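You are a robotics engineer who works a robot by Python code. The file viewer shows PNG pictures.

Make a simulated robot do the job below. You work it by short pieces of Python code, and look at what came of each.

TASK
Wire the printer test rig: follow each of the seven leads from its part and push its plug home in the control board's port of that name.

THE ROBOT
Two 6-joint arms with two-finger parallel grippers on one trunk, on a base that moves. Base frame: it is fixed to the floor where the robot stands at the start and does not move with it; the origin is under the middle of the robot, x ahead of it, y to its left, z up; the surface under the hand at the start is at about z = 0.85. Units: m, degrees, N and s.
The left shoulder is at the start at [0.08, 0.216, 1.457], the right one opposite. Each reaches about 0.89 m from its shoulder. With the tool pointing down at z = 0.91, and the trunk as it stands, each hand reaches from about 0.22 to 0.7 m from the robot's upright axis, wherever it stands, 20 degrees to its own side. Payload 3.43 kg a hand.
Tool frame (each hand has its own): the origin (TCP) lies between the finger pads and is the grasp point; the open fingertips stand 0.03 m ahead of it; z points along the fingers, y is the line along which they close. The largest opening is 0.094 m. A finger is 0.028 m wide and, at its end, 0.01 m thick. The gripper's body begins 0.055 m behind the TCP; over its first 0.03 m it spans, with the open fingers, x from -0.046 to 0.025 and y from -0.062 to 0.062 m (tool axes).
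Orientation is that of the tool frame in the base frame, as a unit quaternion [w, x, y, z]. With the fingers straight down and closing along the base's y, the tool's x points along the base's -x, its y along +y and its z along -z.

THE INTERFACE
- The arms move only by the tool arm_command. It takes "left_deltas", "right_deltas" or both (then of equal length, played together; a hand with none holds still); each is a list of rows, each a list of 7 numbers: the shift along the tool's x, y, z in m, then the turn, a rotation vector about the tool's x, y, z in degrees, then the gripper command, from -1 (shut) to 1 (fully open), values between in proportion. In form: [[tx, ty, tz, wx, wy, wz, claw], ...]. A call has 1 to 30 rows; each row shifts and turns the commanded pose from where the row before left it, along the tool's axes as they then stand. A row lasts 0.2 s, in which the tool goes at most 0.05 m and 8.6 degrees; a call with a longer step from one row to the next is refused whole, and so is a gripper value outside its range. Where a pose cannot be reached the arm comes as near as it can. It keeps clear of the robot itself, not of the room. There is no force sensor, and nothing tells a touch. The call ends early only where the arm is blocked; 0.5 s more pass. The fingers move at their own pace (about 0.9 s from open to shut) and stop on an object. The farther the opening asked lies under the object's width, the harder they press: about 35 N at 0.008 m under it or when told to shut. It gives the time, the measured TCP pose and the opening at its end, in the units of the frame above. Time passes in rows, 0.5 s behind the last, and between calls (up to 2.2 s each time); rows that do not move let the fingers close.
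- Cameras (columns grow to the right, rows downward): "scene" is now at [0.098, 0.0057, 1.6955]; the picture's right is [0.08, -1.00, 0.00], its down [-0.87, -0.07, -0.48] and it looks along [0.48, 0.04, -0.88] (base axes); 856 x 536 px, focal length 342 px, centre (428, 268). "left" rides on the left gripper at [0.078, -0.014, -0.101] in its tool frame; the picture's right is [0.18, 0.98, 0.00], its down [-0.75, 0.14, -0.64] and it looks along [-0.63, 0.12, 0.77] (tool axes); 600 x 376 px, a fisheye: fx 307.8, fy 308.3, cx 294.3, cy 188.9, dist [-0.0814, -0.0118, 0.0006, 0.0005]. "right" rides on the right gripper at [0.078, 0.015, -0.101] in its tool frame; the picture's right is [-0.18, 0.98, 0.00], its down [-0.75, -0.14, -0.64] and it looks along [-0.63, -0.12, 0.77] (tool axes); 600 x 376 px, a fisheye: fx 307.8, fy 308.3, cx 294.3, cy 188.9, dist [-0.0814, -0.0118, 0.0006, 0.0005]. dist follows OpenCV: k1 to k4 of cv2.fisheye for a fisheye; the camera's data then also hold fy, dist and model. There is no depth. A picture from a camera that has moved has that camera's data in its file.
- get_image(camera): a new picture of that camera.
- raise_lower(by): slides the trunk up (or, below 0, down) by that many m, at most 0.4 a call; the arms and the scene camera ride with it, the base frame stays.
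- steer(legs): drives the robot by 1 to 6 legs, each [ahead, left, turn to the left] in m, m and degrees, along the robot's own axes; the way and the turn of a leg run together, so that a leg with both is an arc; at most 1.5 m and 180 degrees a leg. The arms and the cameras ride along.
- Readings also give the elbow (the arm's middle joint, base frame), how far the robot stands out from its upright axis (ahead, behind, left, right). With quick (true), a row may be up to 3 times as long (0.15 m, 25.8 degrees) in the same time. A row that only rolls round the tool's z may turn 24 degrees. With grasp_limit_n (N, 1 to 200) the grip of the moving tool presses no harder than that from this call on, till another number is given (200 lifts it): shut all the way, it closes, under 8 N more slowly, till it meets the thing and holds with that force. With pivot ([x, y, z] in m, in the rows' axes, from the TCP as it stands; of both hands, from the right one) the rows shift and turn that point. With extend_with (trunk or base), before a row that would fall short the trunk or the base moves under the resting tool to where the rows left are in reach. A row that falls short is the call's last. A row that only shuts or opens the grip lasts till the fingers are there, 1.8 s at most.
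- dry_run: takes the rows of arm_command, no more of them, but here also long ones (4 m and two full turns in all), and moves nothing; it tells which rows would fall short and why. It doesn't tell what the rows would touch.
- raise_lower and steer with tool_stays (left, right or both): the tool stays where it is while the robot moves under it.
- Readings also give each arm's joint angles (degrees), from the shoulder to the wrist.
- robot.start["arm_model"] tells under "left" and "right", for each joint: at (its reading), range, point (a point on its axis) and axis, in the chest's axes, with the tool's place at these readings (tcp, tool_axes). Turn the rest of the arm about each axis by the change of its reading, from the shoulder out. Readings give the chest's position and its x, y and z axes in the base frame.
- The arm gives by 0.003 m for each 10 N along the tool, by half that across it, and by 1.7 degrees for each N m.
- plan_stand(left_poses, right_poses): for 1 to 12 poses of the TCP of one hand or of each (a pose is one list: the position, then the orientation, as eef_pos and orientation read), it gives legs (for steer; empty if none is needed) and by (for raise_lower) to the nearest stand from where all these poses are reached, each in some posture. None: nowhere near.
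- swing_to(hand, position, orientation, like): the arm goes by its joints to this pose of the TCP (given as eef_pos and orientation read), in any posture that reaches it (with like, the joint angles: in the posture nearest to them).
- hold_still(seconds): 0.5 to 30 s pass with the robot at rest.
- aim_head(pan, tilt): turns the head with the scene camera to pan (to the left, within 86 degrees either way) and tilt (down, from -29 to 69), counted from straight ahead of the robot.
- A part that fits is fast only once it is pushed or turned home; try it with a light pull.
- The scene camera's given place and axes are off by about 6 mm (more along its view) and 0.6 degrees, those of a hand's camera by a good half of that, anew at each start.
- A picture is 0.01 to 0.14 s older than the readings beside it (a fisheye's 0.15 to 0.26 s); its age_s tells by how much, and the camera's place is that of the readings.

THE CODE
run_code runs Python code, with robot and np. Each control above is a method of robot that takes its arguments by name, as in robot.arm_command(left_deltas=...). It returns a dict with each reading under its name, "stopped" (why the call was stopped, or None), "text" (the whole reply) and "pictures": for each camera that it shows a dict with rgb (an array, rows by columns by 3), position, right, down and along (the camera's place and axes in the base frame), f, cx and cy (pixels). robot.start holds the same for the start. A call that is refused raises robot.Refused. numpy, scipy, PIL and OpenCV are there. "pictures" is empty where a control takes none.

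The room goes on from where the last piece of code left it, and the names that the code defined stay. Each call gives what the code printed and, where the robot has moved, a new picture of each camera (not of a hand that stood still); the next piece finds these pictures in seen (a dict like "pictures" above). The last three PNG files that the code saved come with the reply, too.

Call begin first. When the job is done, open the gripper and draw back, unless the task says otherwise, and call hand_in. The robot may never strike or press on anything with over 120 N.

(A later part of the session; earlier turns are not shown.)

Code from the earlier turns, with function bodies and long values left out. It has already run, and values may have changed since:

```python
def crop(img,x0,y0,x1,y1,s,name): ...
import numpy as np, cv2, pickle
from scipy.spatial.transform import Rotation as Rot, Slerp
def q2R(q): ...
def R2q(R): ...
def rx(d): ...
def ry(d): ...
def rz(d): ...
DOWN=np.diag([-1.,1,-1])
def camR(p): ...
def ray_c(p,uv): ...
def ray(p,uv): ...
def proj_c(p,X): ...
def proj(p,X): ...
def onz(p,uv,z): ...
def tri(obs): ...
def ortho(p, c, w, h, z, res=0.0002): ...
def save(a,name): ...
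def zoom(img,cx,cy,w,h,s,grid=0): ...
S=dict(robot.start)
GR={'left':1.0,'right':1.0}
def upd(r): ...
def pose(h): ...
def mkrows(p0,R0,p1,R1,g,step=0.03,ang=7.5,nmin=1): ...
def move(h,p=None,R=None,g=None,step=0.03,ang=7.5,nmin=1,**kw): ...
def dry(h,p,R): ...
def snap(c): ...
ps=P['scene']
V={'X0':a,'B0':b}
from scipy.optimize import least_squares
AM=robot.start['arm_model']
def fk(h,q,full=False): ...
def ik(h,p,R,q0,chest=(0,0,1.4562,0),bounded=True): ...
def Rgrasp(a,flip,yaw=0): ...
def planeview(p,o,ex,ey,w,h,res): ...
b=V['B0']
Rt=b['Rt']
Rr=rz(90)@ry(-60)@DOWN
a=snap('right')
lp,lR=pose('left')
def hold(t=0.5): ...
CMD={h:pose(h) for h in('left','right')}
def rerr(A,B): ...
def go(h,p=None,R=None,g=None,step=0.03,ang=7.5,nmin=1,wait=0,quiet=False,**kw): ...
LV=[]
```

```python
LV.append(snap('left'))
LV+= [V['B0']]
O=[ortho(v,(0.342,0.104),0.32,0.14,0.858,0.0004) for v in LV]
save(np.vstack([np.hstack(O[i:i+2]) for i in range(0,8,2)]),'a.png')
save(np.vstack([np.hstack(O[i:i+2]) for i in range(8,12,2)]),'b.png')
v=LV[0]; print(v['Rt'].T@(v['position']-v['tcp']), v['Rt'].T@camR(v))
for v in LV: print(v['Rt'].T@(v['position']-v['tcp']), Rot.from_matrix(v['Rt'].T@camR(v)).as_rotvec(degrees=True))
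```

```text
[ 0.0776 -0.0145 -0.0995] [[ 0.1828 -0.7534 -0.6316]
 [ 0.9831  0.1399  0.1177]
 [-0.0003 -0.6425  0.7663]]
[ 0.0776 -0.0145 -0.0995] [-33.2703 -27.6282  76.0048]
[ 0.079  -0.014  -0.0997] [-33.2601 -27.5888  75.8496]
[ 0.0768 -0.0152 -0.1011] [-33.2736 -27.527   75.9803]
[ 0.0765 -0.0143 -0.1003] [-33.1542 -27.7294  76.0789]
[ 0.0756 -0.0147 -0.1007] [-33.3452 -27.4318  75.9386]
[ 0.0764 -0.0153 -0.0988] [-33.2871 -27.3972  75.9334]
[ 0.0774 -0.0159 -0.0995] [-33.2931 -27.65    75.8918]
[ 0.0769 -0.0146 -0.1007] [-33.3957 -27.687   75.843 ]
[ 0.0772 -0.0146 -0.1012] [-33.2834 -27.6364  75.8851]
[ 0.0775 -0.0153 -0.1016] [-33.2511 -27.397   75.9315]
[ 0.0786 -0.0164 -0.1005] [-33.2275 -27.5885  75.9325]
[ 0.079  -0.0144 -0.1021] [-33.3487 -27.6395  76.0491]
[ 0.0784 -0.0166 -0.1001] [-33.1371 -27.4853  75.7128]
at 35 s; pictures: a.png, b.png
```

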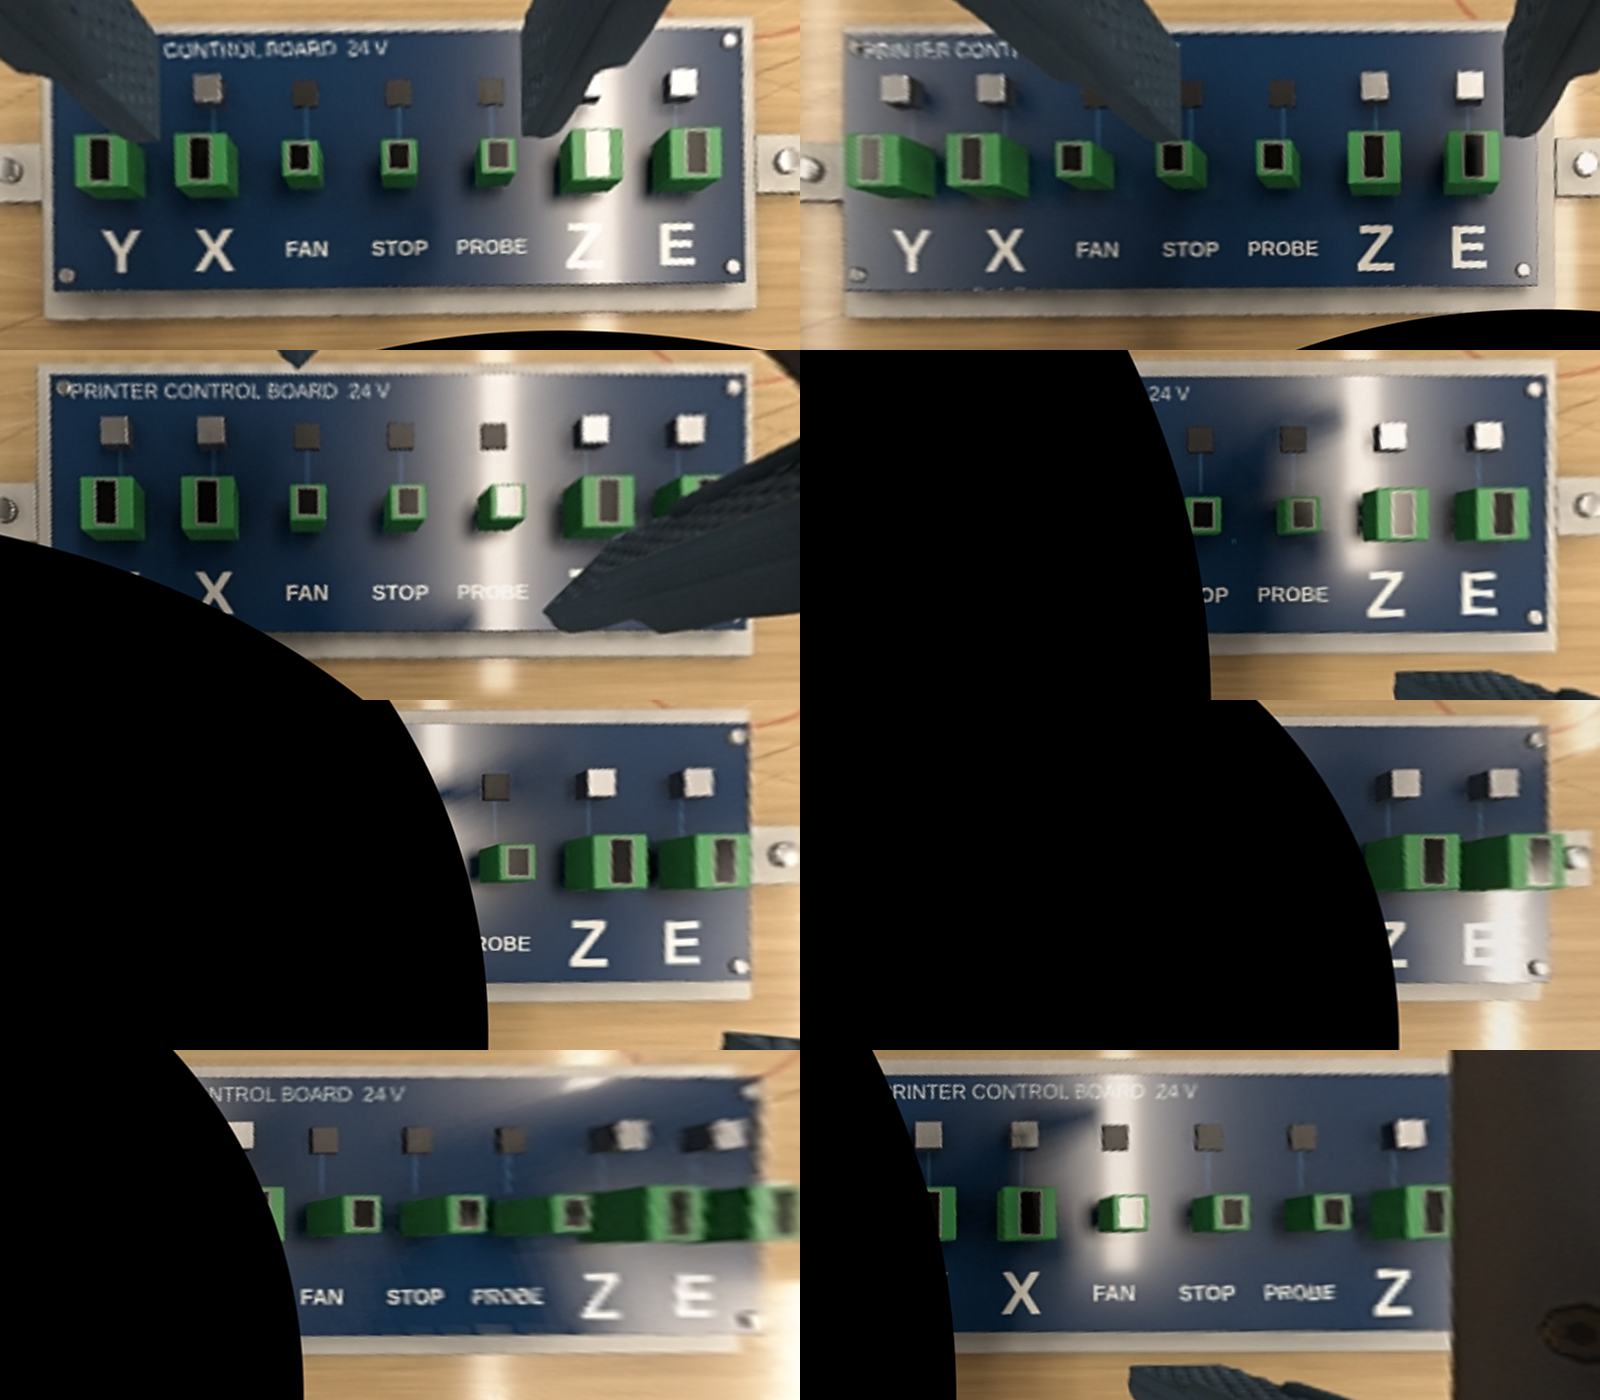

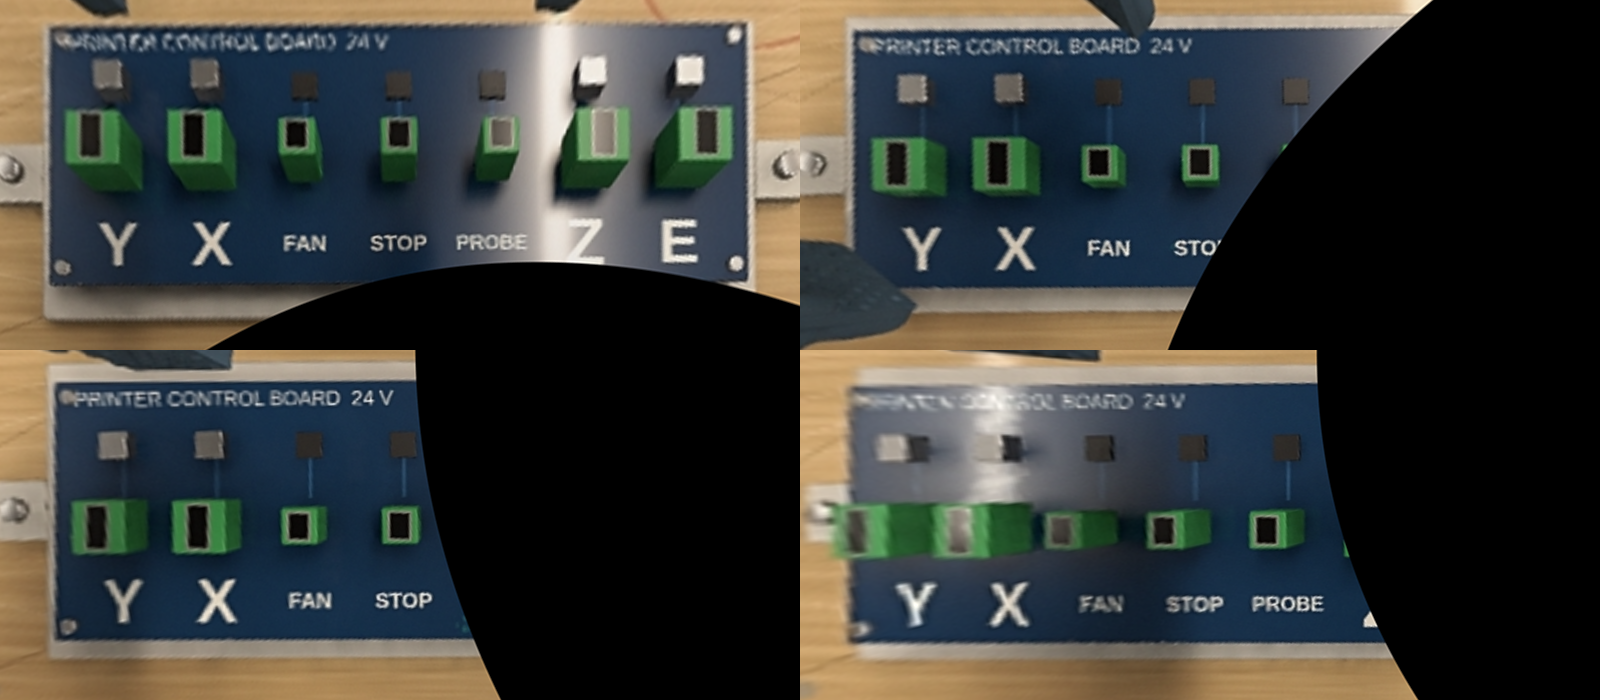

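```python
def green(a):
    a=a.astype(np.float32); return (a[...,1]-np.maximum(a[...,0],a[...,2]))/(a[...,1]+10)
def hp(a):
    g=cv2.cvtColor(a,cv2.COLOR_RGB2GRAY).astype(np.float32); return cv2.GaussianBlur(g,(0,0),1.2)-cv2.GaussianBlur(g,(0,0),8)
RES=0.0004; C0=(0.342,0.104)
def o2w(u,v,z,c=C0,W=800,H=350,res=RES): return np.array([c[0]-(v-H/2)*res,c[1]-(u-W/2)*res,z])
feat={'Y':(0,122,251,24,28),'X':(0,214,250,24,28),'FAN':(0,306,249,28,14),'STOP':(0,399,247,34,14),'PROBE':(0,491,246,40,14),'Z':(1,575,248,24,28),'E':(1,668,247,24,28),
      'PRINTER':(10,112,48,36,11),'CONTROL':(10,208,48,44,11),'BOARD':(10,305,48,36,11),'24V':(10,372,48,26,11)}
TP={k:hp(O[i])[v-h:v+h+1,u-w:u+w+1] for k,(i,u,v,w,h) in feat.items()}
def subpix(m):
    _,mx,_,(x,y)=cv2.minMaxLoc(m)
    if x<1 or y<1 or x>=m.shape[1]-1 or y>=m.shape[0]-1: return 0,x,y
    dx=(m[y,x-1]-m[y,x+1])/(2*(m[y,x-1]-2*m[y,x]+m[y,x+1])); dy=(m[y-1,x]-m[y+1,x])/(2*(m[y-1,x]-2*m[y,x]+m[y+1,x]))
    return mx,x+dx,y+dy
def match_board(v,zb=0.858,thr=0.8):
    o=ortho(v,C0,0.32,0.14,zb,RES); H=cv2.copyMakeBorder(hp(o),40,40,40,40,cv2.BORDER_CONSTANT,value=0); out={}
    for k,(i,u,vv,w,h) in feat.items():
        r=26; sub=H[40+vv-h-r:40+vv+h+r+1,40+u-w-r:40+u+w+r+1]
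        s,x,y=subpix(cv2.matchTemplate(sub,TP[k],cv2.TM_CCOEFF_NORMED))
        if s>thr: out['t'+k]=proj(v,o2w(u-r+x,vv-r+y,zb))[0]
    return out
PN=['Y','X','FAN','STOP','PROBE','Z','E']
PORT={n:np.array([0.342,0.2145-0.0368*i,0.871]) for i,n in enumerate(PN)}
def match_ports(v):
    out={}
    for n in PN:
        c=PORT[n]; res=0.0001
        o=ortho(v,c,0.04,0.04,c[2],res); g=green(o)
        m=(g<0.13).astype(np.uint8)
        N,lab,st,cen=cv2.connectedComponentsWithStats(m,connectivity=4)
        for j in range(1,N):
            x,y,w,h,A=st[j]
            if x>0 and y>0 and x+w<400 and y+h<400 and A>5000 and A>0.8*w*h and w<130 and np.hypot(*(cen[j]-200))<90:
                out['p'+n]=proj(v,o2w(cen[j][0],cen[j][1],c[2],c,400,400,res))[0]
    return out
OB=[{**match_board(v),**match_ports(v)} for v in LV]
for o in OB: print(list(o))
def corr(p,x):
    q=dict(p); R=camR(p); q['position']=p['position']+R@x[:3]; R2=R@Rot.from_rotvec(x[3:6]).as_matrix()
    q['right'],q['down'],q['along']=R2.T; return q
names=sorted({k for o in OB for k in o})
X0=np.array([tri([(v,o[k]) for v,o in zip(LV,OB) if k in o])[0] for k in names])
def ba(views,OB,sp=None):
    n=len(names)
    def f(x):
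        X=x[6:6+3*n].reshape(-1,3); r=[]
        for i,(v,o) in enumerate(zip(views,OB)):
            q=corr(v,x[:6])
            if sp: 
                d=x[6+3*n+6*i:12+3*n+6*i]; q=corr(q,d); r.append(np.r_[d[:3]/sp[0],d[3:]/np.radians(sp[1])]*0.3)
            ids=[names.index(k) for k in o]
            r.append((proj(q,X[ids])-np.array(list(o.values()))).ravel())
        return np.concatenate(r)
    s=least_squares(f,np.r_[np.zeros(6),X0.ravel(),np.zeros(6*len(views) if sp else 0)],x_scale=0.001,loss='soft_l1',f_scale=0.5)
    return s
s=ba(LV,OB); print('rms',np.sqrt(np.mean(s.fun**2)),s.x[:3]*1000,np.degrees(s.x[3:6]))
s=ba(LV,OB,(0.0008,0.15)); print('rms',np.sqrt(np.mean(s.fun**2)),s.x[:3]*1000,np.degrees(s.x[3:6]))
for k,X in zip(names,s.x[6:6+3*len(names)].reshape(-1,3)): print(k,X)
D=s.x[6+3*len(names):].reshape(-1,6); print(np.c_[D[:,:3]*1000,np.degrees(D[:,3:])].round(2))
```

```text
['tY', 'tX', 'tFAN', 'tSTOP', 'tPROBE', 'tE', 'tCONTROL', 'tBOARD', 't24V']
['tY', 'tX', 'tFAN', 'tSTOP', 'tPROBE', 'tZ', 'tE']
['tX', 'tFAN', 'tSTOP', 'tPROBE', 'tPRINTER', 'tCONTROL', 'tBOARD', 't24V', 'pX']
['tPROBE', 'tZ', 'tE', 't24V', 'pPROBE', 'pE']
['tSTOP', 'tZ', 'tE', 't24V', 'pPROBE', 'pZ', 'pE']
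['tE', 'pZ', 'pE']
['tFAN', 'tSTOP', 'tPROBE', 'tZ', 'tPRINTER', 'tBOARD', 't24V', 'pFAN', 'pSTOP']
['tX', 'tFAN', 'tSTOP', 'tPROBE', 'tZ', 'tCONTROL', 't24V', 'pX', 'pSTOP', 'pPROBE']
['tY', 'tX', 'tFAN', 'tSTOP', 'tPROBE', 'tE', 'tPRINTER', 'tCONTROL', 'tBOARD', 't24V']
['tY', 'tX', 'tFAN', 'tPRINTER', 'tCONTROL', 'tBOARD', 't24V', 'pY', 'pX', 'pFAN', 'pSTOP']
['tY', 'tX', 'tFAN', 'tSTOP', 'tPRINTER', 'tCONTROL', 'tBOARD', 't24V', 'pY', 'pX', 'pFAN', 'pSTOP']
['tY', 'tX', 'tFAN', 'tSTOP', 'tPROBE', 'tPRINTER', 'tBOARD', 't24V', 'pX', 'pFAN', 'pSTOP', 'pPROBE']
['tY', 'tX', 'tFAN', 'tPROBE', 'tZ', 'tE', 'tPRINTER', 'tCONTROL', 'tBOARD', 'pPROBE']
rms 1.9870411323945947 [0.4711 0.9701 0.8806] [ 0.0883 -0.6676  0.2561]
rms 1.0251418197858666 [-0.5344  1.0365  0.0167] [-0.0382 -0.4105  0.206 ]
pE [ 0.3429 -0.0043  0.8781]
pFAN [0.3435 0.1393 0.8768]
pPROBE [0.3435 0.0669 0.8768]
pSTOP [0.3434 0.1032 0.8766]
pX [0.3436 0.1756 0.8763]
pY [0.3436 0.212  0.8762]
pZ [0.3445 0.0278 0.8748]
t24V [0.3917 0.1149 0.863 ]
tBOARD [0.3919 0.1409 0.863 ]
tCONTROL [0.3922 0.1787 0.8627]
tE [ 0.3132 -0.0051  0.8634]
tFAN [0.3133 0.1398 0.863 ]
tPRINTER [0.3924 0.2163 0.8625]
tPROBE [0.3134 0.0674 0.8632]
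tSTOP [0.3134 0.1034 0.8632]
tX [0.3134 0.1759 0.8628]
tY [0.3135 0.2119 0.8626]
tZ [0.3132 0.0312 0.863 ]
[[ 0.11  0.21  0.03 -0.07 -0.1   0.3 ]
 [-1.28  0.15 -0.49 -0.   -0.04 -0.  ]
 [-0.22 -0.62 -0.07  0.02 -0.02 -0.16]
 [-0.11 -0.19  0.16 -0.    0.03 -0.05]
 [ 0.67  1.2  -1.5  -0.13 -1.41  3.36]
 [-0.02  1.99 -0.34 -0.08 -0.14  0.03]
 [ 0.95  1.06 -0.43  0.21 -0.05  0.02]
 [-0.39 -0.12 -0.1   0.04  0.06 -0.19]
 [-0.4  -0.55  0.58 -0.05  0.09 -0.14]
 [ 0.7  -0.62  0.78  0.07  0.13 -0.04]
 [ 0.83 -0.56  0.91  0.04  0.12  0.07]
 [-0.29 -0.61  0.26  0.    0.17 -0.06]
 [-0.54 -0.19 -0.04 -0.02  0.04  0.01]]
at 35 s; pictures: none, as the robot has not moved
```

```python
Xd=dict(zip(names,s.x[6:6+3*len(names)].reshape(-1,3))); CX={'left':s.x[:6].copy()}
for i,n in enumerate(PN): PORT[n]=np.array([0.3435,0.2118-0.0362*i,0.8765])
LC=[corr(corr(v,CX['left']),d) if i!=4 else corr(v,CX['left']) for i,(v,d) in enumerate(zip(LV,D))]
O=[ortho(v,C0,0.32,0.14,0.863,RES) for v in LC]
for k,(i,u,v,w,h) in list(feat.items()):
    X=Xd['t'+k]; feat[k]=(i,int(round(400-(X[1]-C0[1])/RES)),int(round(175-(X[0]-C0[0])/RES)),w,h)
TP={k:hp(O[i])[v-h:v+h+1,u-w:u+w+1] for k,(i,u,v,w,h) in feat.items()}
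def match_board(v,zb=0.863,thr=0.8,r=14):
    o=ortho(v,C0,0.32,0.14,zb,RES); H=cv2.copyMakeBorder(hp(o),40,40,40,40,cv2.BORDER_CONSTANT,value=0); out={}
    for k,(i,u,vv,w,h) in feat.items():
        if (o[max(vv-h,0):vv+h,u-w:u+w].max(2)<6).mean()>0.02: continue
        sub=H[40+vv-h-r:40+vv+h+r+1,40+u-w-r:40+u+w+r+1]
        s,x,y=subpix(cv2.matchTemplate(sub,TP[k],cv2.TM_CCOEFF_NORMED))
        if s>thr: out['t'+k]=proj(v,o2w(u-r+x,vv-r+y,zb))[0]
    return out
OB=[{**match_board(v),**match_ports(v)} for v in LC]
names=sorted({k for o in OB for k in o})
X0=np.array([tri([(v,o[k]) for v,o in zip(LC,OB) if k in o])[0] for k in names])
s=ba(LV,OB); print('rms',np.sqrt(np.mean(s.fun**2)),s.x[:3]*1000,np.degrees(s.x[3:6]))
s=ba(LV,OB,(0.0006,0.12)); print('rms',np.sqrt(np.mean(s.fun**2)),s.x[:3]*1000,np.degrees(s.x[3:6]))
Xd=dict(zip(names,s.x[6:6+3*len(names)].reshape(-1,3)))
for k,X in Xd.items(): print(k,X)
D=s.x[6+3*len(names):].reshape(-1,6); print(np.c_[D[:,:3]*1000,np.degrees(D[:,3:])].round(2))
CX['left']=s.x[:6].copy()
LC=[corr(corr(v,CX['left']),d) for v,d in zip(LV,D)]
for v,o in zip(LC,OB): print(len(o),{k:np.round(proj(v,Xd[k])[0]-o[k],1) for k in o if np.linalg.norm(proj(v,Xd[k])[0]-o[k])>0.6})
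print('cam in tool from readings')
for v in LC: print((v['Rt'].T@(v['position']-v['tcp'])*1000).round(1), Rot.from_matrix(v['Rt'].T@camR(v)).as_rotvec(degrees=True).round(2))
save(np.vstack([ortho(LC[i],(0.3435,0.17),0.12,0.035,0.8765,0.0001) for i in (9,10,12)]),'a.png')
```

```text
rms 0.7297054807201301 [-0.6097  0.5818  0.8807] [-0.0273 -0.3736  0.3035]
rms 0.1175634596948635 [-0.8828 -0.1915  1.4917] [-0.2124 -0.2365  0.1242]
pE [ 0.3434 -0.0039  0.877 ]
pFAN [0.3437 0.1394 0.8765]
pPROBE [0.3437 0.0675 0.8766]
pSTOP [0.3436 0.1034 0.8764]
pX [0.3437 0.1754 0.8762]
pY [0.3436 0.2115 0.8763]
pZ [0.3437 0.0319 0.8768]
t24V [0.3914 0.115  0.8631]
tBOARD [0.3918 0.1409 0.8631]
tCONTROL [0.3917 0.1787 0.863 ]
tE [ 0.3138 -0.004   0.8634]
tFAN [0.3136 0.14   0.863 ]
tPRINTER [0.3922 0.2162 0.863 ]
tPROBE [0.3141 0.0681 0.8631]
tSTOP [0.314  0.1035 0.8631]
tX [0.3136 0.1758 0.8629]
tY [0.314  0.2116 0.8628]
tZ [0.3138 0.0319 0.8633]
[[ 0.1   0.66 -0.   -0.06 -0.11  0.32]
 [-0.69  0.64 -0.31 -0.06 -0.04  0.03]
 [-0.01 -0.29 -0.18  0.04 -0.02 -0.05]
 [ 0.14 -0.4  -0.13  0.05  0.02  0.02]
 [-0.31 -0.13  0.2   0.03 -0.03  0.  ]
 [ 0.03  0.73  0.02 -0.07 -0.   -0.02]
 [ 0.89  0.08 -0.63  0.    0.07 -0.01]
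 [-0.3   0.09 -0.15  0.03  0.02 -0.08]
 [-0.22 -0.18  0.39 -0.03  0.03 -0.06]
 [ 0.59 -0.39  0.4   0.05  0.05 -0.01]
 [ 0.81 -0.39  0.51  0.03  0.04  0.06]
 [-0.13 -0.36  0.26  0.01  0.02 -0.08]
 [-0.66  0.16 -0.4  -0.02 -0.07  0.02]]
9 {}
7 {}
8 {}
5 {}
5 {}
3 {}
9 {}
10 {}
10 {}
11 {}
12 {}
12 {}
10 {}
cam in tool from readings
[ 76.2 -15.1 -98.7] [-33.41 -28.    76.49]
[ 77.7 -15.4 -99.1] [-33.35 -27.96  76.05]
[ 76.2 -16.  -99.7] [-33.28 -27.84  76.1 ]
[ 75.9 -14.9 -98.9] [-33.19 -27.99  76.26]
[ 74.6 -15.8 -99.2] [-33.37 -27.75  76.12]
[ 74.9 -15.9 -98. ] [-33.4  -27.76  76.07]
[ 76.9 -15.8 -98.8] [-33.4  -27.9   76.02]
[ 75.9 -15.6 -99.6] [-33.43 -27.98  75.93]
[ 76.1 -15.5 -99.5] [-33.37 -27.96  75.98]
[ 76.7 -15.5 -99.8] [-33.3  -27.64  76.07]
[ 77.8 -16.3 -98.6] [-33.31 -27.83  76.14]
[  78.1  -15.3 -100.4] [-33.39 -27.94  76.13]
[ 77.4 -17.9 -99.3] [-33.18 -27.86  75.92]
at 35 s; pictures: a.png
```

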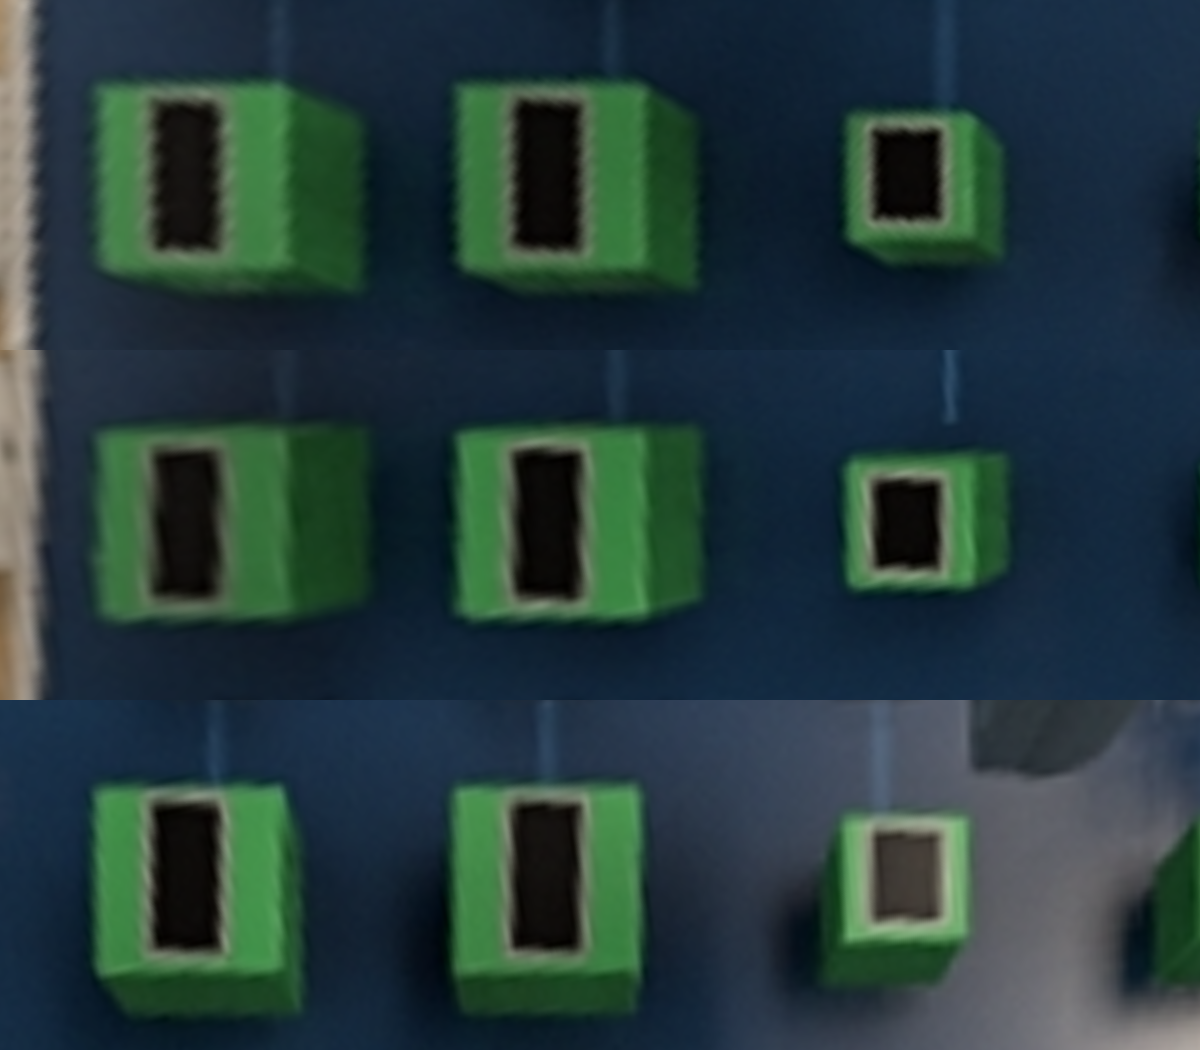

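```python
cp=[([0.34,0.12,0.95],DOWN),([0.35,0.04,0.93],DOWN),([0.34,0.10,0.94],rz(-45)@DOWN),([0.342,0.04,0.94],rz(-90)@DOWN),([0.342,0.04,0.94],rz(-90)@ry(-25)@DOWN),
            ([0.342,0.03,0.95],rz(-90)@ry(-45)@DOWN),([0.342,0.14,0.95],rz(-90)@ry(-40)@DOWN),([0.342,0.14,0.93],rz(-90)@DOWN),([0.33,0.12,0.95],ry(-25)@DOWN),([0.34,0.16,0.94],rz(50)@DOWN),([0.342,0.16,0.94],rz(90)@DOWN)]
tc=np.mean([v['Rt'].T@(v['position']-v['tcp']) for v in LC],0)
Rc=Rot.from_matrix([v['Rt'].T@camR(v) for v in LC]).mean().as_matrix()
HE={'left':(tc,Rc)}; print(tc)
for v,v0,(p,R) in zip(LC,LV,cp):
    Rt=camR(v)@Rc.T; t=v['position']-Rt@tc
    w=corr(v0,CX['left']); Rt2=camR(w)@Rc.T; t2=w['position']-Rt2@tc
    print('vis-cmd',((t-p)*1000).round(1),rerr(R,Rt).round(2),' cam-cmd',((t2-p)*1000).round(1),rerr(R,Rt2).round(2),' tcp-cmd',((v['tcp']-p)*1000).round(1))
for n in PN: PORT[n]=Xd['p'+n].copy()
go('left',[0.36,0.14,0.96],DOWN)
go('left',[0.54,0.30,0.97],ry(-35)@DOWN,wait=2); a1=snap('left')
go('left',[0.56,0.06,0.97],ry(-35)@DOWN,wait=2); a2=snap('left')
go('right',[0.55,-0.2,0.97],ry(-35)@DOWN,wait=2); a3=snap('right')
def front(v,y): return planeview(v,[0.775,y,0.89],[0,-1,0],[0,0,-1],0.5,0.16,0.0004)
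save(np.vstack([front(a1,0.32),front(a2,0.08),front(a3,-0.15)]),'a.png')
```

```text
[ 0.0765 -0.0158 -0.0992]
vis-cmd [ 0.1 -1.1  2. ] [ 0.12 -0.07  0.18]  cam-cmd [-0.5 -1.1  1.5] [-0.01 -0.03  0.49]  tcp-cmd [-0.4 -1.5  2.4]
vis-cmd [ 0.2 -0.1  1.3] [ 0.07 -0.08  0.59]  cam-cmd [-0.3  0.6  0.6] [ 0.07 -0.02  0.64]  tcp-cmd [ 1.3 -0.4  1.3]
vis-cmd [ 1.3 -0.4  1. ] [-0.01 -0.05  0.23]  cam-cmd [ 1.6 -0.6  1.1] [ 0.   -0.11  0.2 ]  tcp-cmd [ 1.3 -0.1  0.6]
vis-cmd [ 2.5 -0.2  1.4] [ 0.03 -0.06  0.45]  cam-cmd [ 2.4 -0.7  1.7] [-0.02 -0.04  0.45]  tcp-cmd [2.1 0.4 1.8]
vis-cmd [ 2.7 -0.7  2.2] [-0.01 -0.08  0.4 ]  cam-cmd [ 3.1 -0.6  2.5] [-0.03 -0.1   0.43]  tcp-cmd [2.5 0.9 1.6]
vis-cmd [ 1.6 -0.7  1.4] [-0.19  0.05  0.27]  cam-cmd [ 1.5 -0.6  0.6] [-0.12  0.04  0.26]  tcp-cmd [1.5 1.3 1.2]
vis-cmd [ 1.6 -0.1  0.1] [-0.11  0.15  0.36]  cam-cmd [ 0.6 -0.9  0. ] [-0.12  0.15  0.29]  tcp-cmd [ 1.5 -0.2  0.6]
vis-cmd [1.8 0.2 1. ] [-0.07 -0.04  0.45]  cam-cmd [2.1 0.2 0.9] [-0.09 -0.08  0.38]  tcp-cmd [1.6 1.  0.4]
vis-cmd [ 1.8 -0.   1.2] [-0.22 -0.27  0.14]  cam-cmd [1.5 0.1 1.5] [-0.19 -0.24  0.09]  tcp-cmd [ 1.5 -0.3  0.6]
vis-cmd [ 0.6 -0.7  0.5] [0.07 0.13 0.41]  cam-cmd [ 1.3 -0.9  1.1] [0.1  0.08 0.37]  tcp-cmd [ 1.4 -0.6  0.1]
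vis-cmd [ 0.3 -1.   0.6] [-0.3  -0.06  0.22]  cam-cmd [ 1.2 -0.8  1.3] [-0.25 -0.13  0.23]  tcp-cmd [-0.3  0.4  1.2]
left [0.3595 0.1392 0.9594] err [-0.5 -0.8 -0.6] [-0.11  0.23 -0.11] gap 0.0943 J [-15.3, -9.0, 0.0, 118.8, 0.2, -110.0, 15.3]
left [0.5408 0.2981 0.968 ] err [ 0.8 -1.9 -2. ] [ 0.03  0.2  -0.11] gap 0.0943 J [13.6, -0.1, 0.0, 104.5, 8.3, -70.6, -14.1]
left [0.5613 0.0585 0.9687] err [ 1.3 -1.5 -1.3] [0.  0.2 0. ] gap 0.0943 J [-23.5, 6.8, 0.0, 96.4, -13.8, -71.3, 24.1]
right [ 0.5489 -0.2     0.9684] err [-1.1  0.  -1.6] [-0.29 -0.02 -0.21] gap 0.0943 J [-2.6, -0.5, 0.0, 104.8, -1.9, -69.3, 2.7]
at 45 s; pictures: scene, right, left, a.png
```

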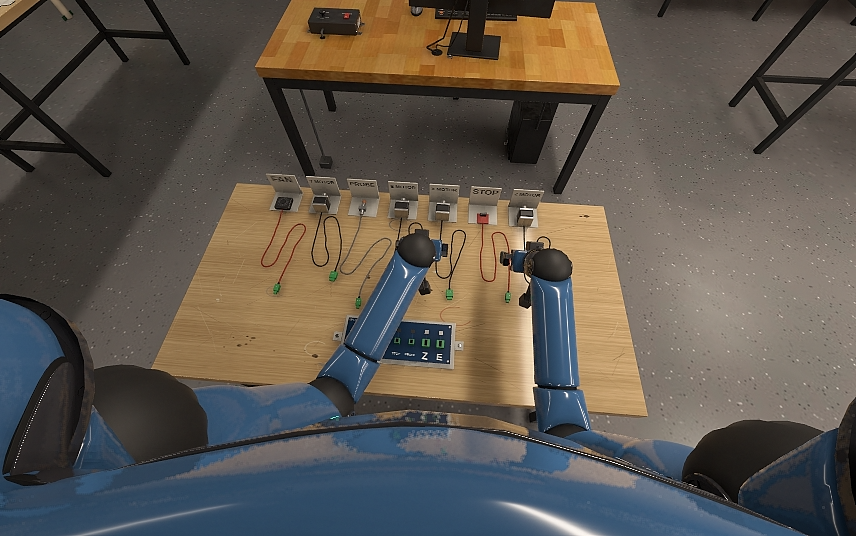

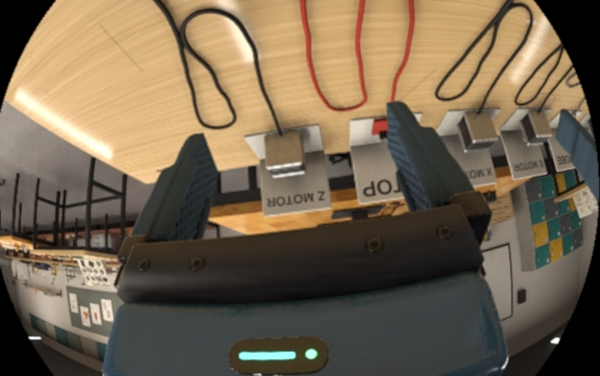

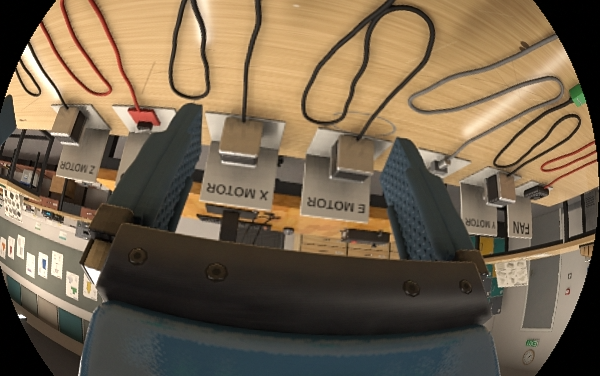

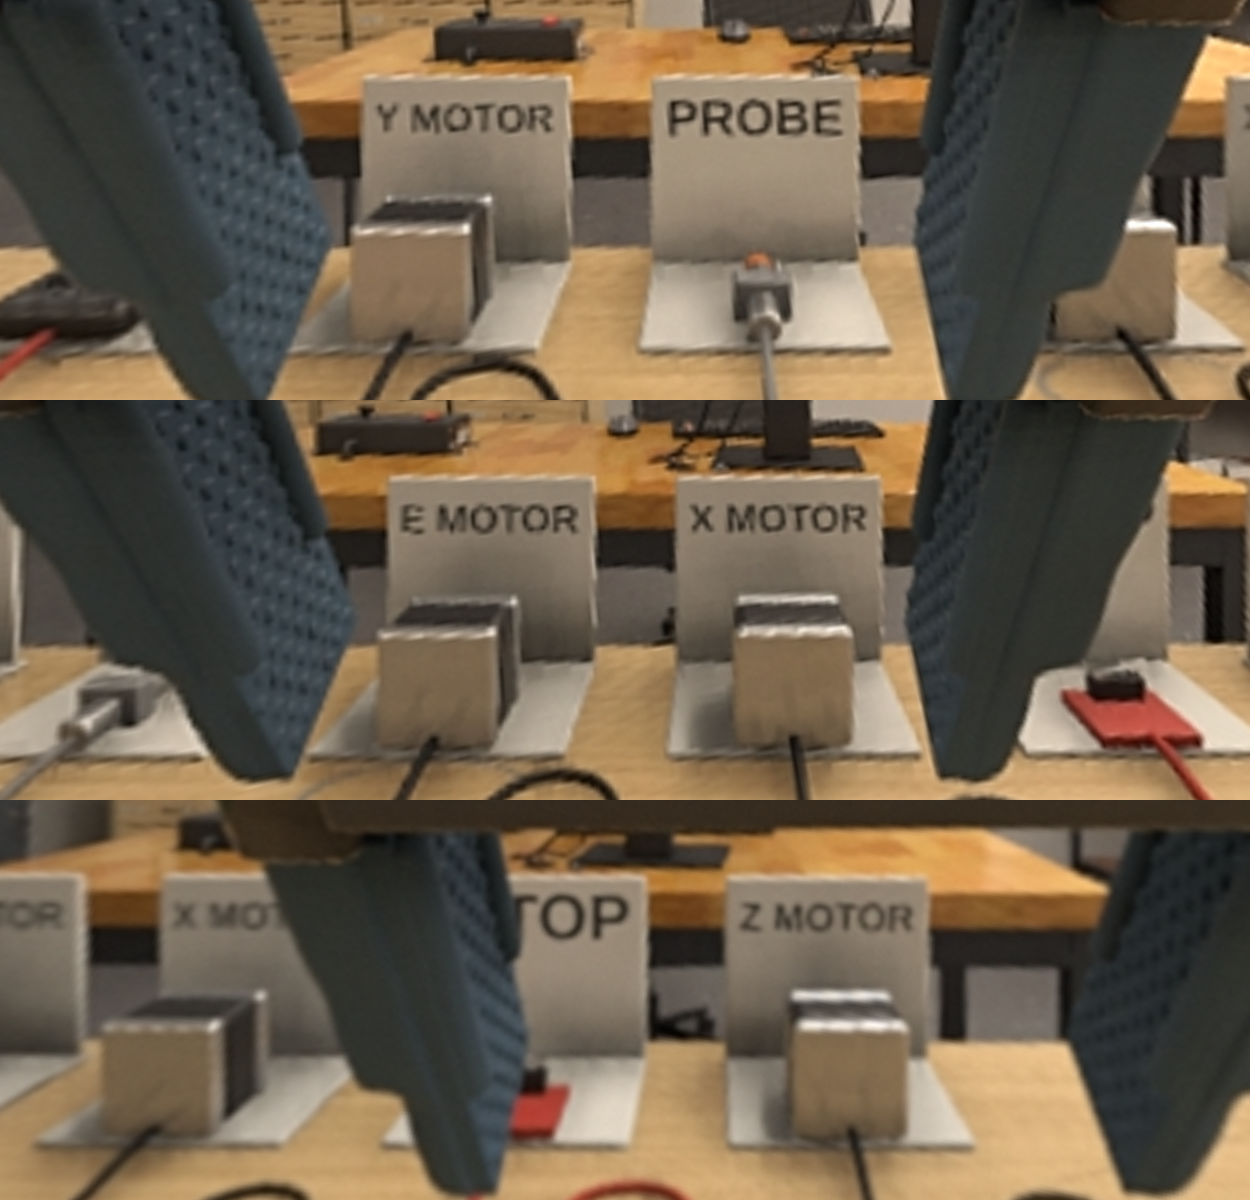

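```python
go('left',[0.50,0.35,0.97],DOWN)
RV=[]
for p,R in [([0.35,0.02,0.94],DOWN),([0.35,0.12,0.94],DOWN),([0.34,0.1,0.94],rz(45)@DOWN),([0.342,0.10,0.94],rz(90)@DOWN),([0.342,0.10,0.95],rz(90)@ry(-30)@DOWN),([0.33,0.06,0.95],ry(-25)@DOWN),([0.342,0.05,0.94],rz(-60)@DOWN)]:
    go('right',p,R,wait=3,quiet=True); RV.append(snap('right'))
def pnp(v,o,X=None,prior=(0.003,0.5)):
    X=np.array([Xd[k] for k in o]) if X is None else X; uv=np.array(list(o.values()))
    f=lambda d: np.r_[(proj(corr(v,d),X)-uv).ravel(),0.3*d[:3]/prior[0],0.3*d[3:]/np.radians(prior[1])]
    s=least_squares(f,np.zeros(6),x_scale=0.001,loss='soft_l1',f_scale=0.5)
    return corr(v,s.x),s.x,np.sqrt(np.mean(s.fun[:-6]**2))
RC=[];DD=[]
for v in RV:
    o=match_board(v,thr=0.7,r=20); q,d,e=pnp(v,o)
    o={**match_board(q,thr=0.7,r=6),**match_ports(q)}; q,d,e=pnp(v,o)
    RC.append(q);DD.append(d); print(len(o),round(e,2),(d[:3]*1000).round(1),np.degrees(d[3:]).round(2),(q['Rt'].T@(q['position']-q['tcp'])*1000).round(1))
CX['right']=np.mean(DD,0)
HE['right']=(np.mean([v['Rt'].T@(v['position']-v['tcp']) for v in RC],0),Rot.from_matrix([v['Rt'].T@camR(v) for v in RC]).mean().as_matrix())
go('right',[0.36,0.0,0.96],DOWN,quiet=True)
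go('right',[0.36,-0.40,0.98],rz(30)@ry(-20)@DOWN)
sc0=snap('scene')
save(ortho(sc0,(0.55,0.1),1.0,0.55,0.852,0.0007),'a.png')
```

```text
left [0.4998 0.3482 0.971 ] err [-0.2 -1.8  1. ] [-0.34 -0.11 -0.11] gap 0.0943 J [17.6, 14.3, 0.0, 93.6, 0.2, -107.9, -17.6]
10 0.1 [-1.1  1.8 -5.6] [-0.13  0.11 -0.14] [  80.8   13.5 -109. ]
9 0.06 [-1.3  2.6 -6.7] [-0.06  0.12 -0.25] [  79.9   13.3 -107.2]
7 0.05 [-1.2  2.3 -6.8] [-0.16 -0.03 -0.35] [  81.2   12.9 -108.9]
11 0.06 [-2.1  3.5 -7.2] [ 0.17  0.04 -0.28] [  80.8   14.5 -108.8]
9 0.07 [-1.7  3.3 -7.5] [ 0.1   0.16 -0.27] [  79.    13.3 -109.9]
11 0.09 [-1.8  4.2 -5.6] [-0.1   0.06 -0.09] [  80.5   11.9 -107.7]
6 0.11 [-1.5  2.5 -5.4] [0.02 0.08 0.08] [  77.5   12.3 -108.7]
right [ 0.3582 -0.3999  0.9803] err [-1.8  0.1  0.3] [-0.29  0.02 -0.39] gap 0.0943 J [45.1, -6.1, 0.0, 117.3, 19.8, -104.7, -68.6]
at 68 s; pictures: scene, right, left, a.png
```

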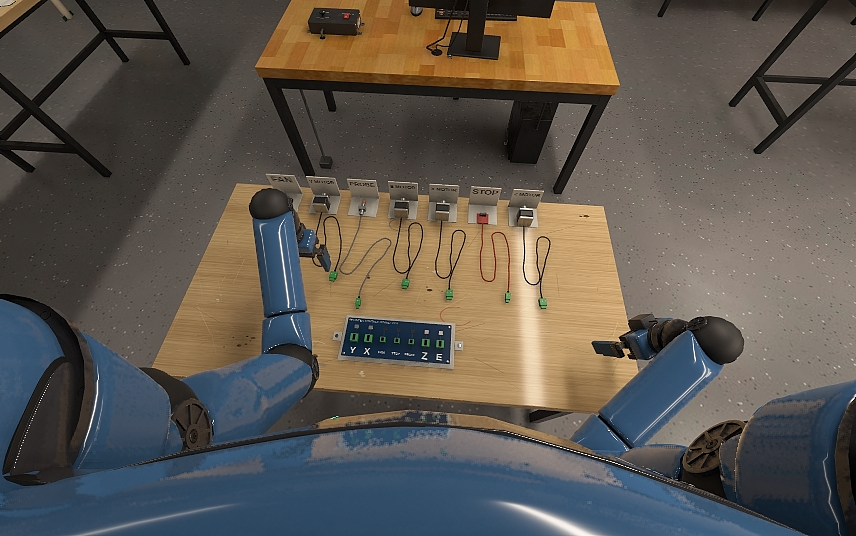

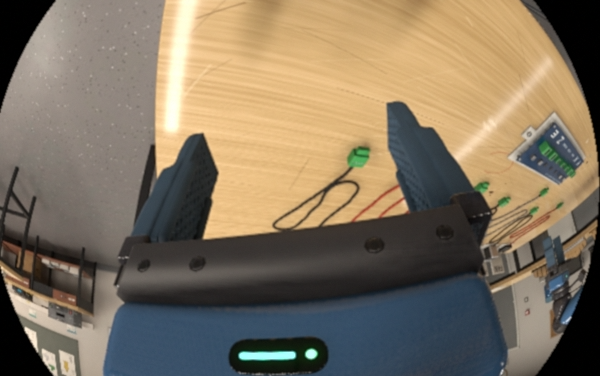

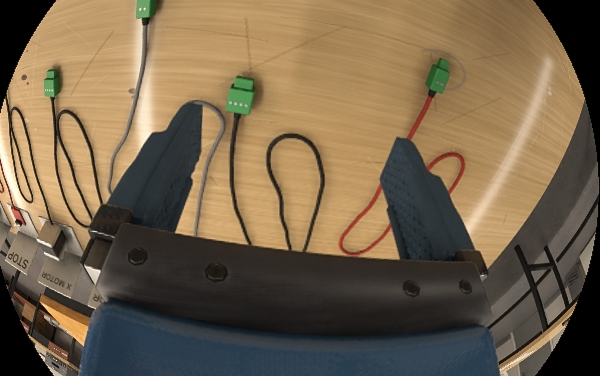

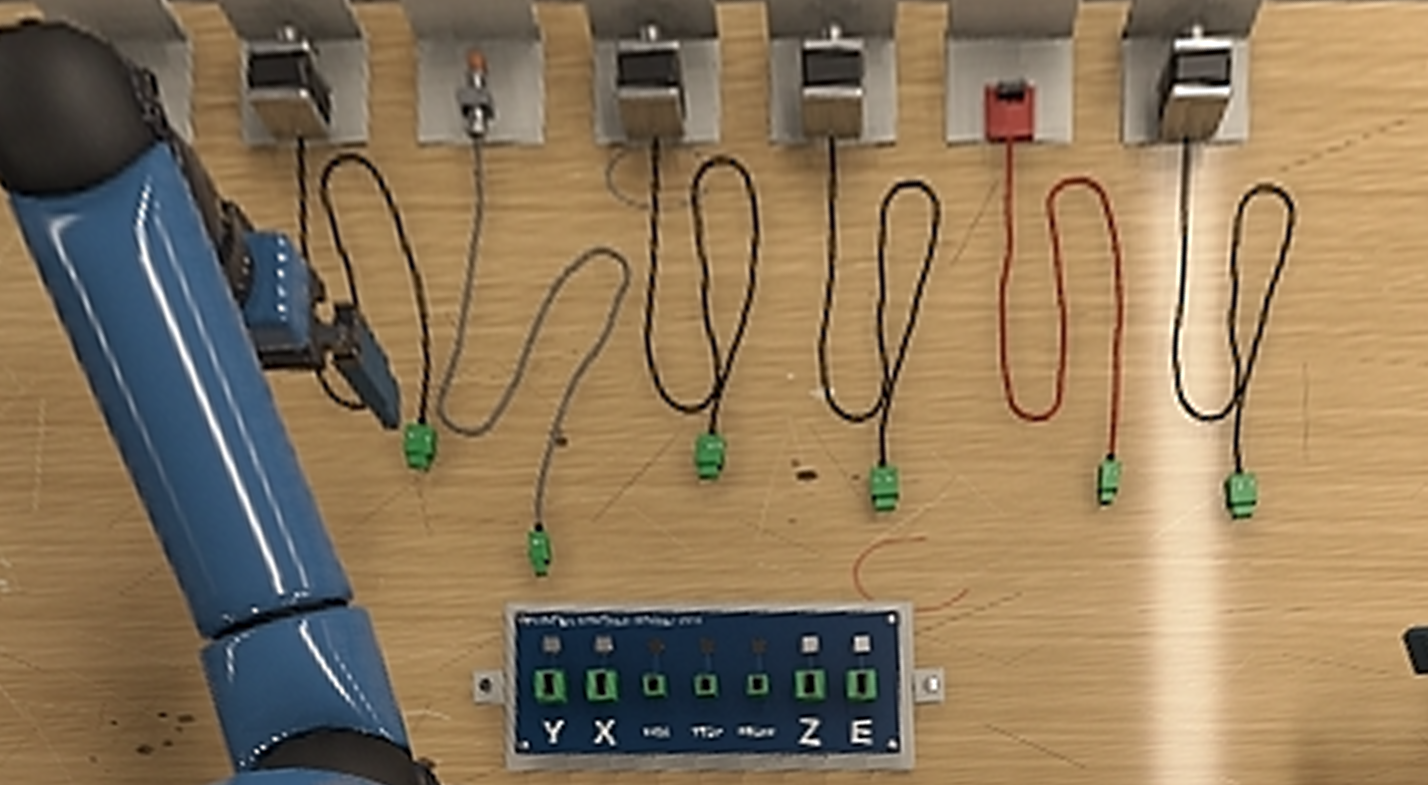

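```python
def cs(h):
    v=snap(h); q=corr(v,CX[h]); return q
def zz(v,X,w=70,s=8): return zoom(v['rgb'],*proj(v,X)[0],w,w,s,10)[0]
PE=np.array([0.505,0.103,0.856]); PP=np.array([0.437,0.222,0.856])
EV=[];PV=[]
go('left',[0.45,0.22,0.93],DOWN,quiet=True)
go('left',[0.45,0.22,0.905],DOWN,wait=2,quiet=True); PV.append(cs('left'))
go('left',[0.437,0.23,0.915],rz(-90)@DOWN,quiet=True)
go('left',[0.437,0.235,0.91],rz(-90)@ry(-35)@DOWN,wait=2); PV.append(cs('left'))
go('left',[0.505,0.115,0.91],rz(-90)@ry(-35)@DOWN,wait=2); EV.append(cs('left'))
go('left',[0.505,0.10,0.91],rz(-90)@DOWN,wait=2); EV.append(cs('left'))
go('left',[0.515,0.10,0.905],DOWN,wait=2); EV.append(cs('left'))
go('left',[0.495,0.10,0.905],ry(-30)@DOWN,wait=2); EV.append(cs('left'))
save(np.vstack([np.hstack([zz(v,PE) for v in EV[:3]]),np.hstack([zz(EV[3],PE)]+[zz(v,PP) for v in PV])]),'a.png')
```

```text
left [0.4367 0.2328 0.9099] err [-0.3 -2.2 -0.1] [ 0.2  -0.28 -0.08] gap 0.0943 J [20.7, 3.9, 0.0, 89.4, 33.5, -104.3, -105.6]
left [0.5042 0.1145 0.9102] err [-0.8 -0.5  0.2] [ 0.2   0.23 -0.07] gap 0.0943 J [2.1, 11.2, 0.0, 80.2, 34.8, -92.6, -90.9]
left [0.5047 0.0983 0.9087] err [-0.3 -1.7 -1.3] [ 0.16  0.16 -0.16] gap 0.0943 J [-15.6, 13.6, 0.0, 83.4, -0.1, -97.1, -74.5]
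left [0.5159 0.0971 0.9044] err [ 0.9 -2.9 -0.6] [0.23 0.11 0.34] gap 0.0943 J [-15.2, 15.3, 0.0, 80.0, -0.1, -95.4, 15.5]
left [0.4955 0.0976 0.9048] err [ 0.5 -2.4 -0.2] [ 0.14  0.2  -0.08] gap 0.0943 J [-20.8, -3.5, 0.0, 98.3, -11.3, -66.9, 22.6]
at 82 s; pictures: scene, left, a.png
```

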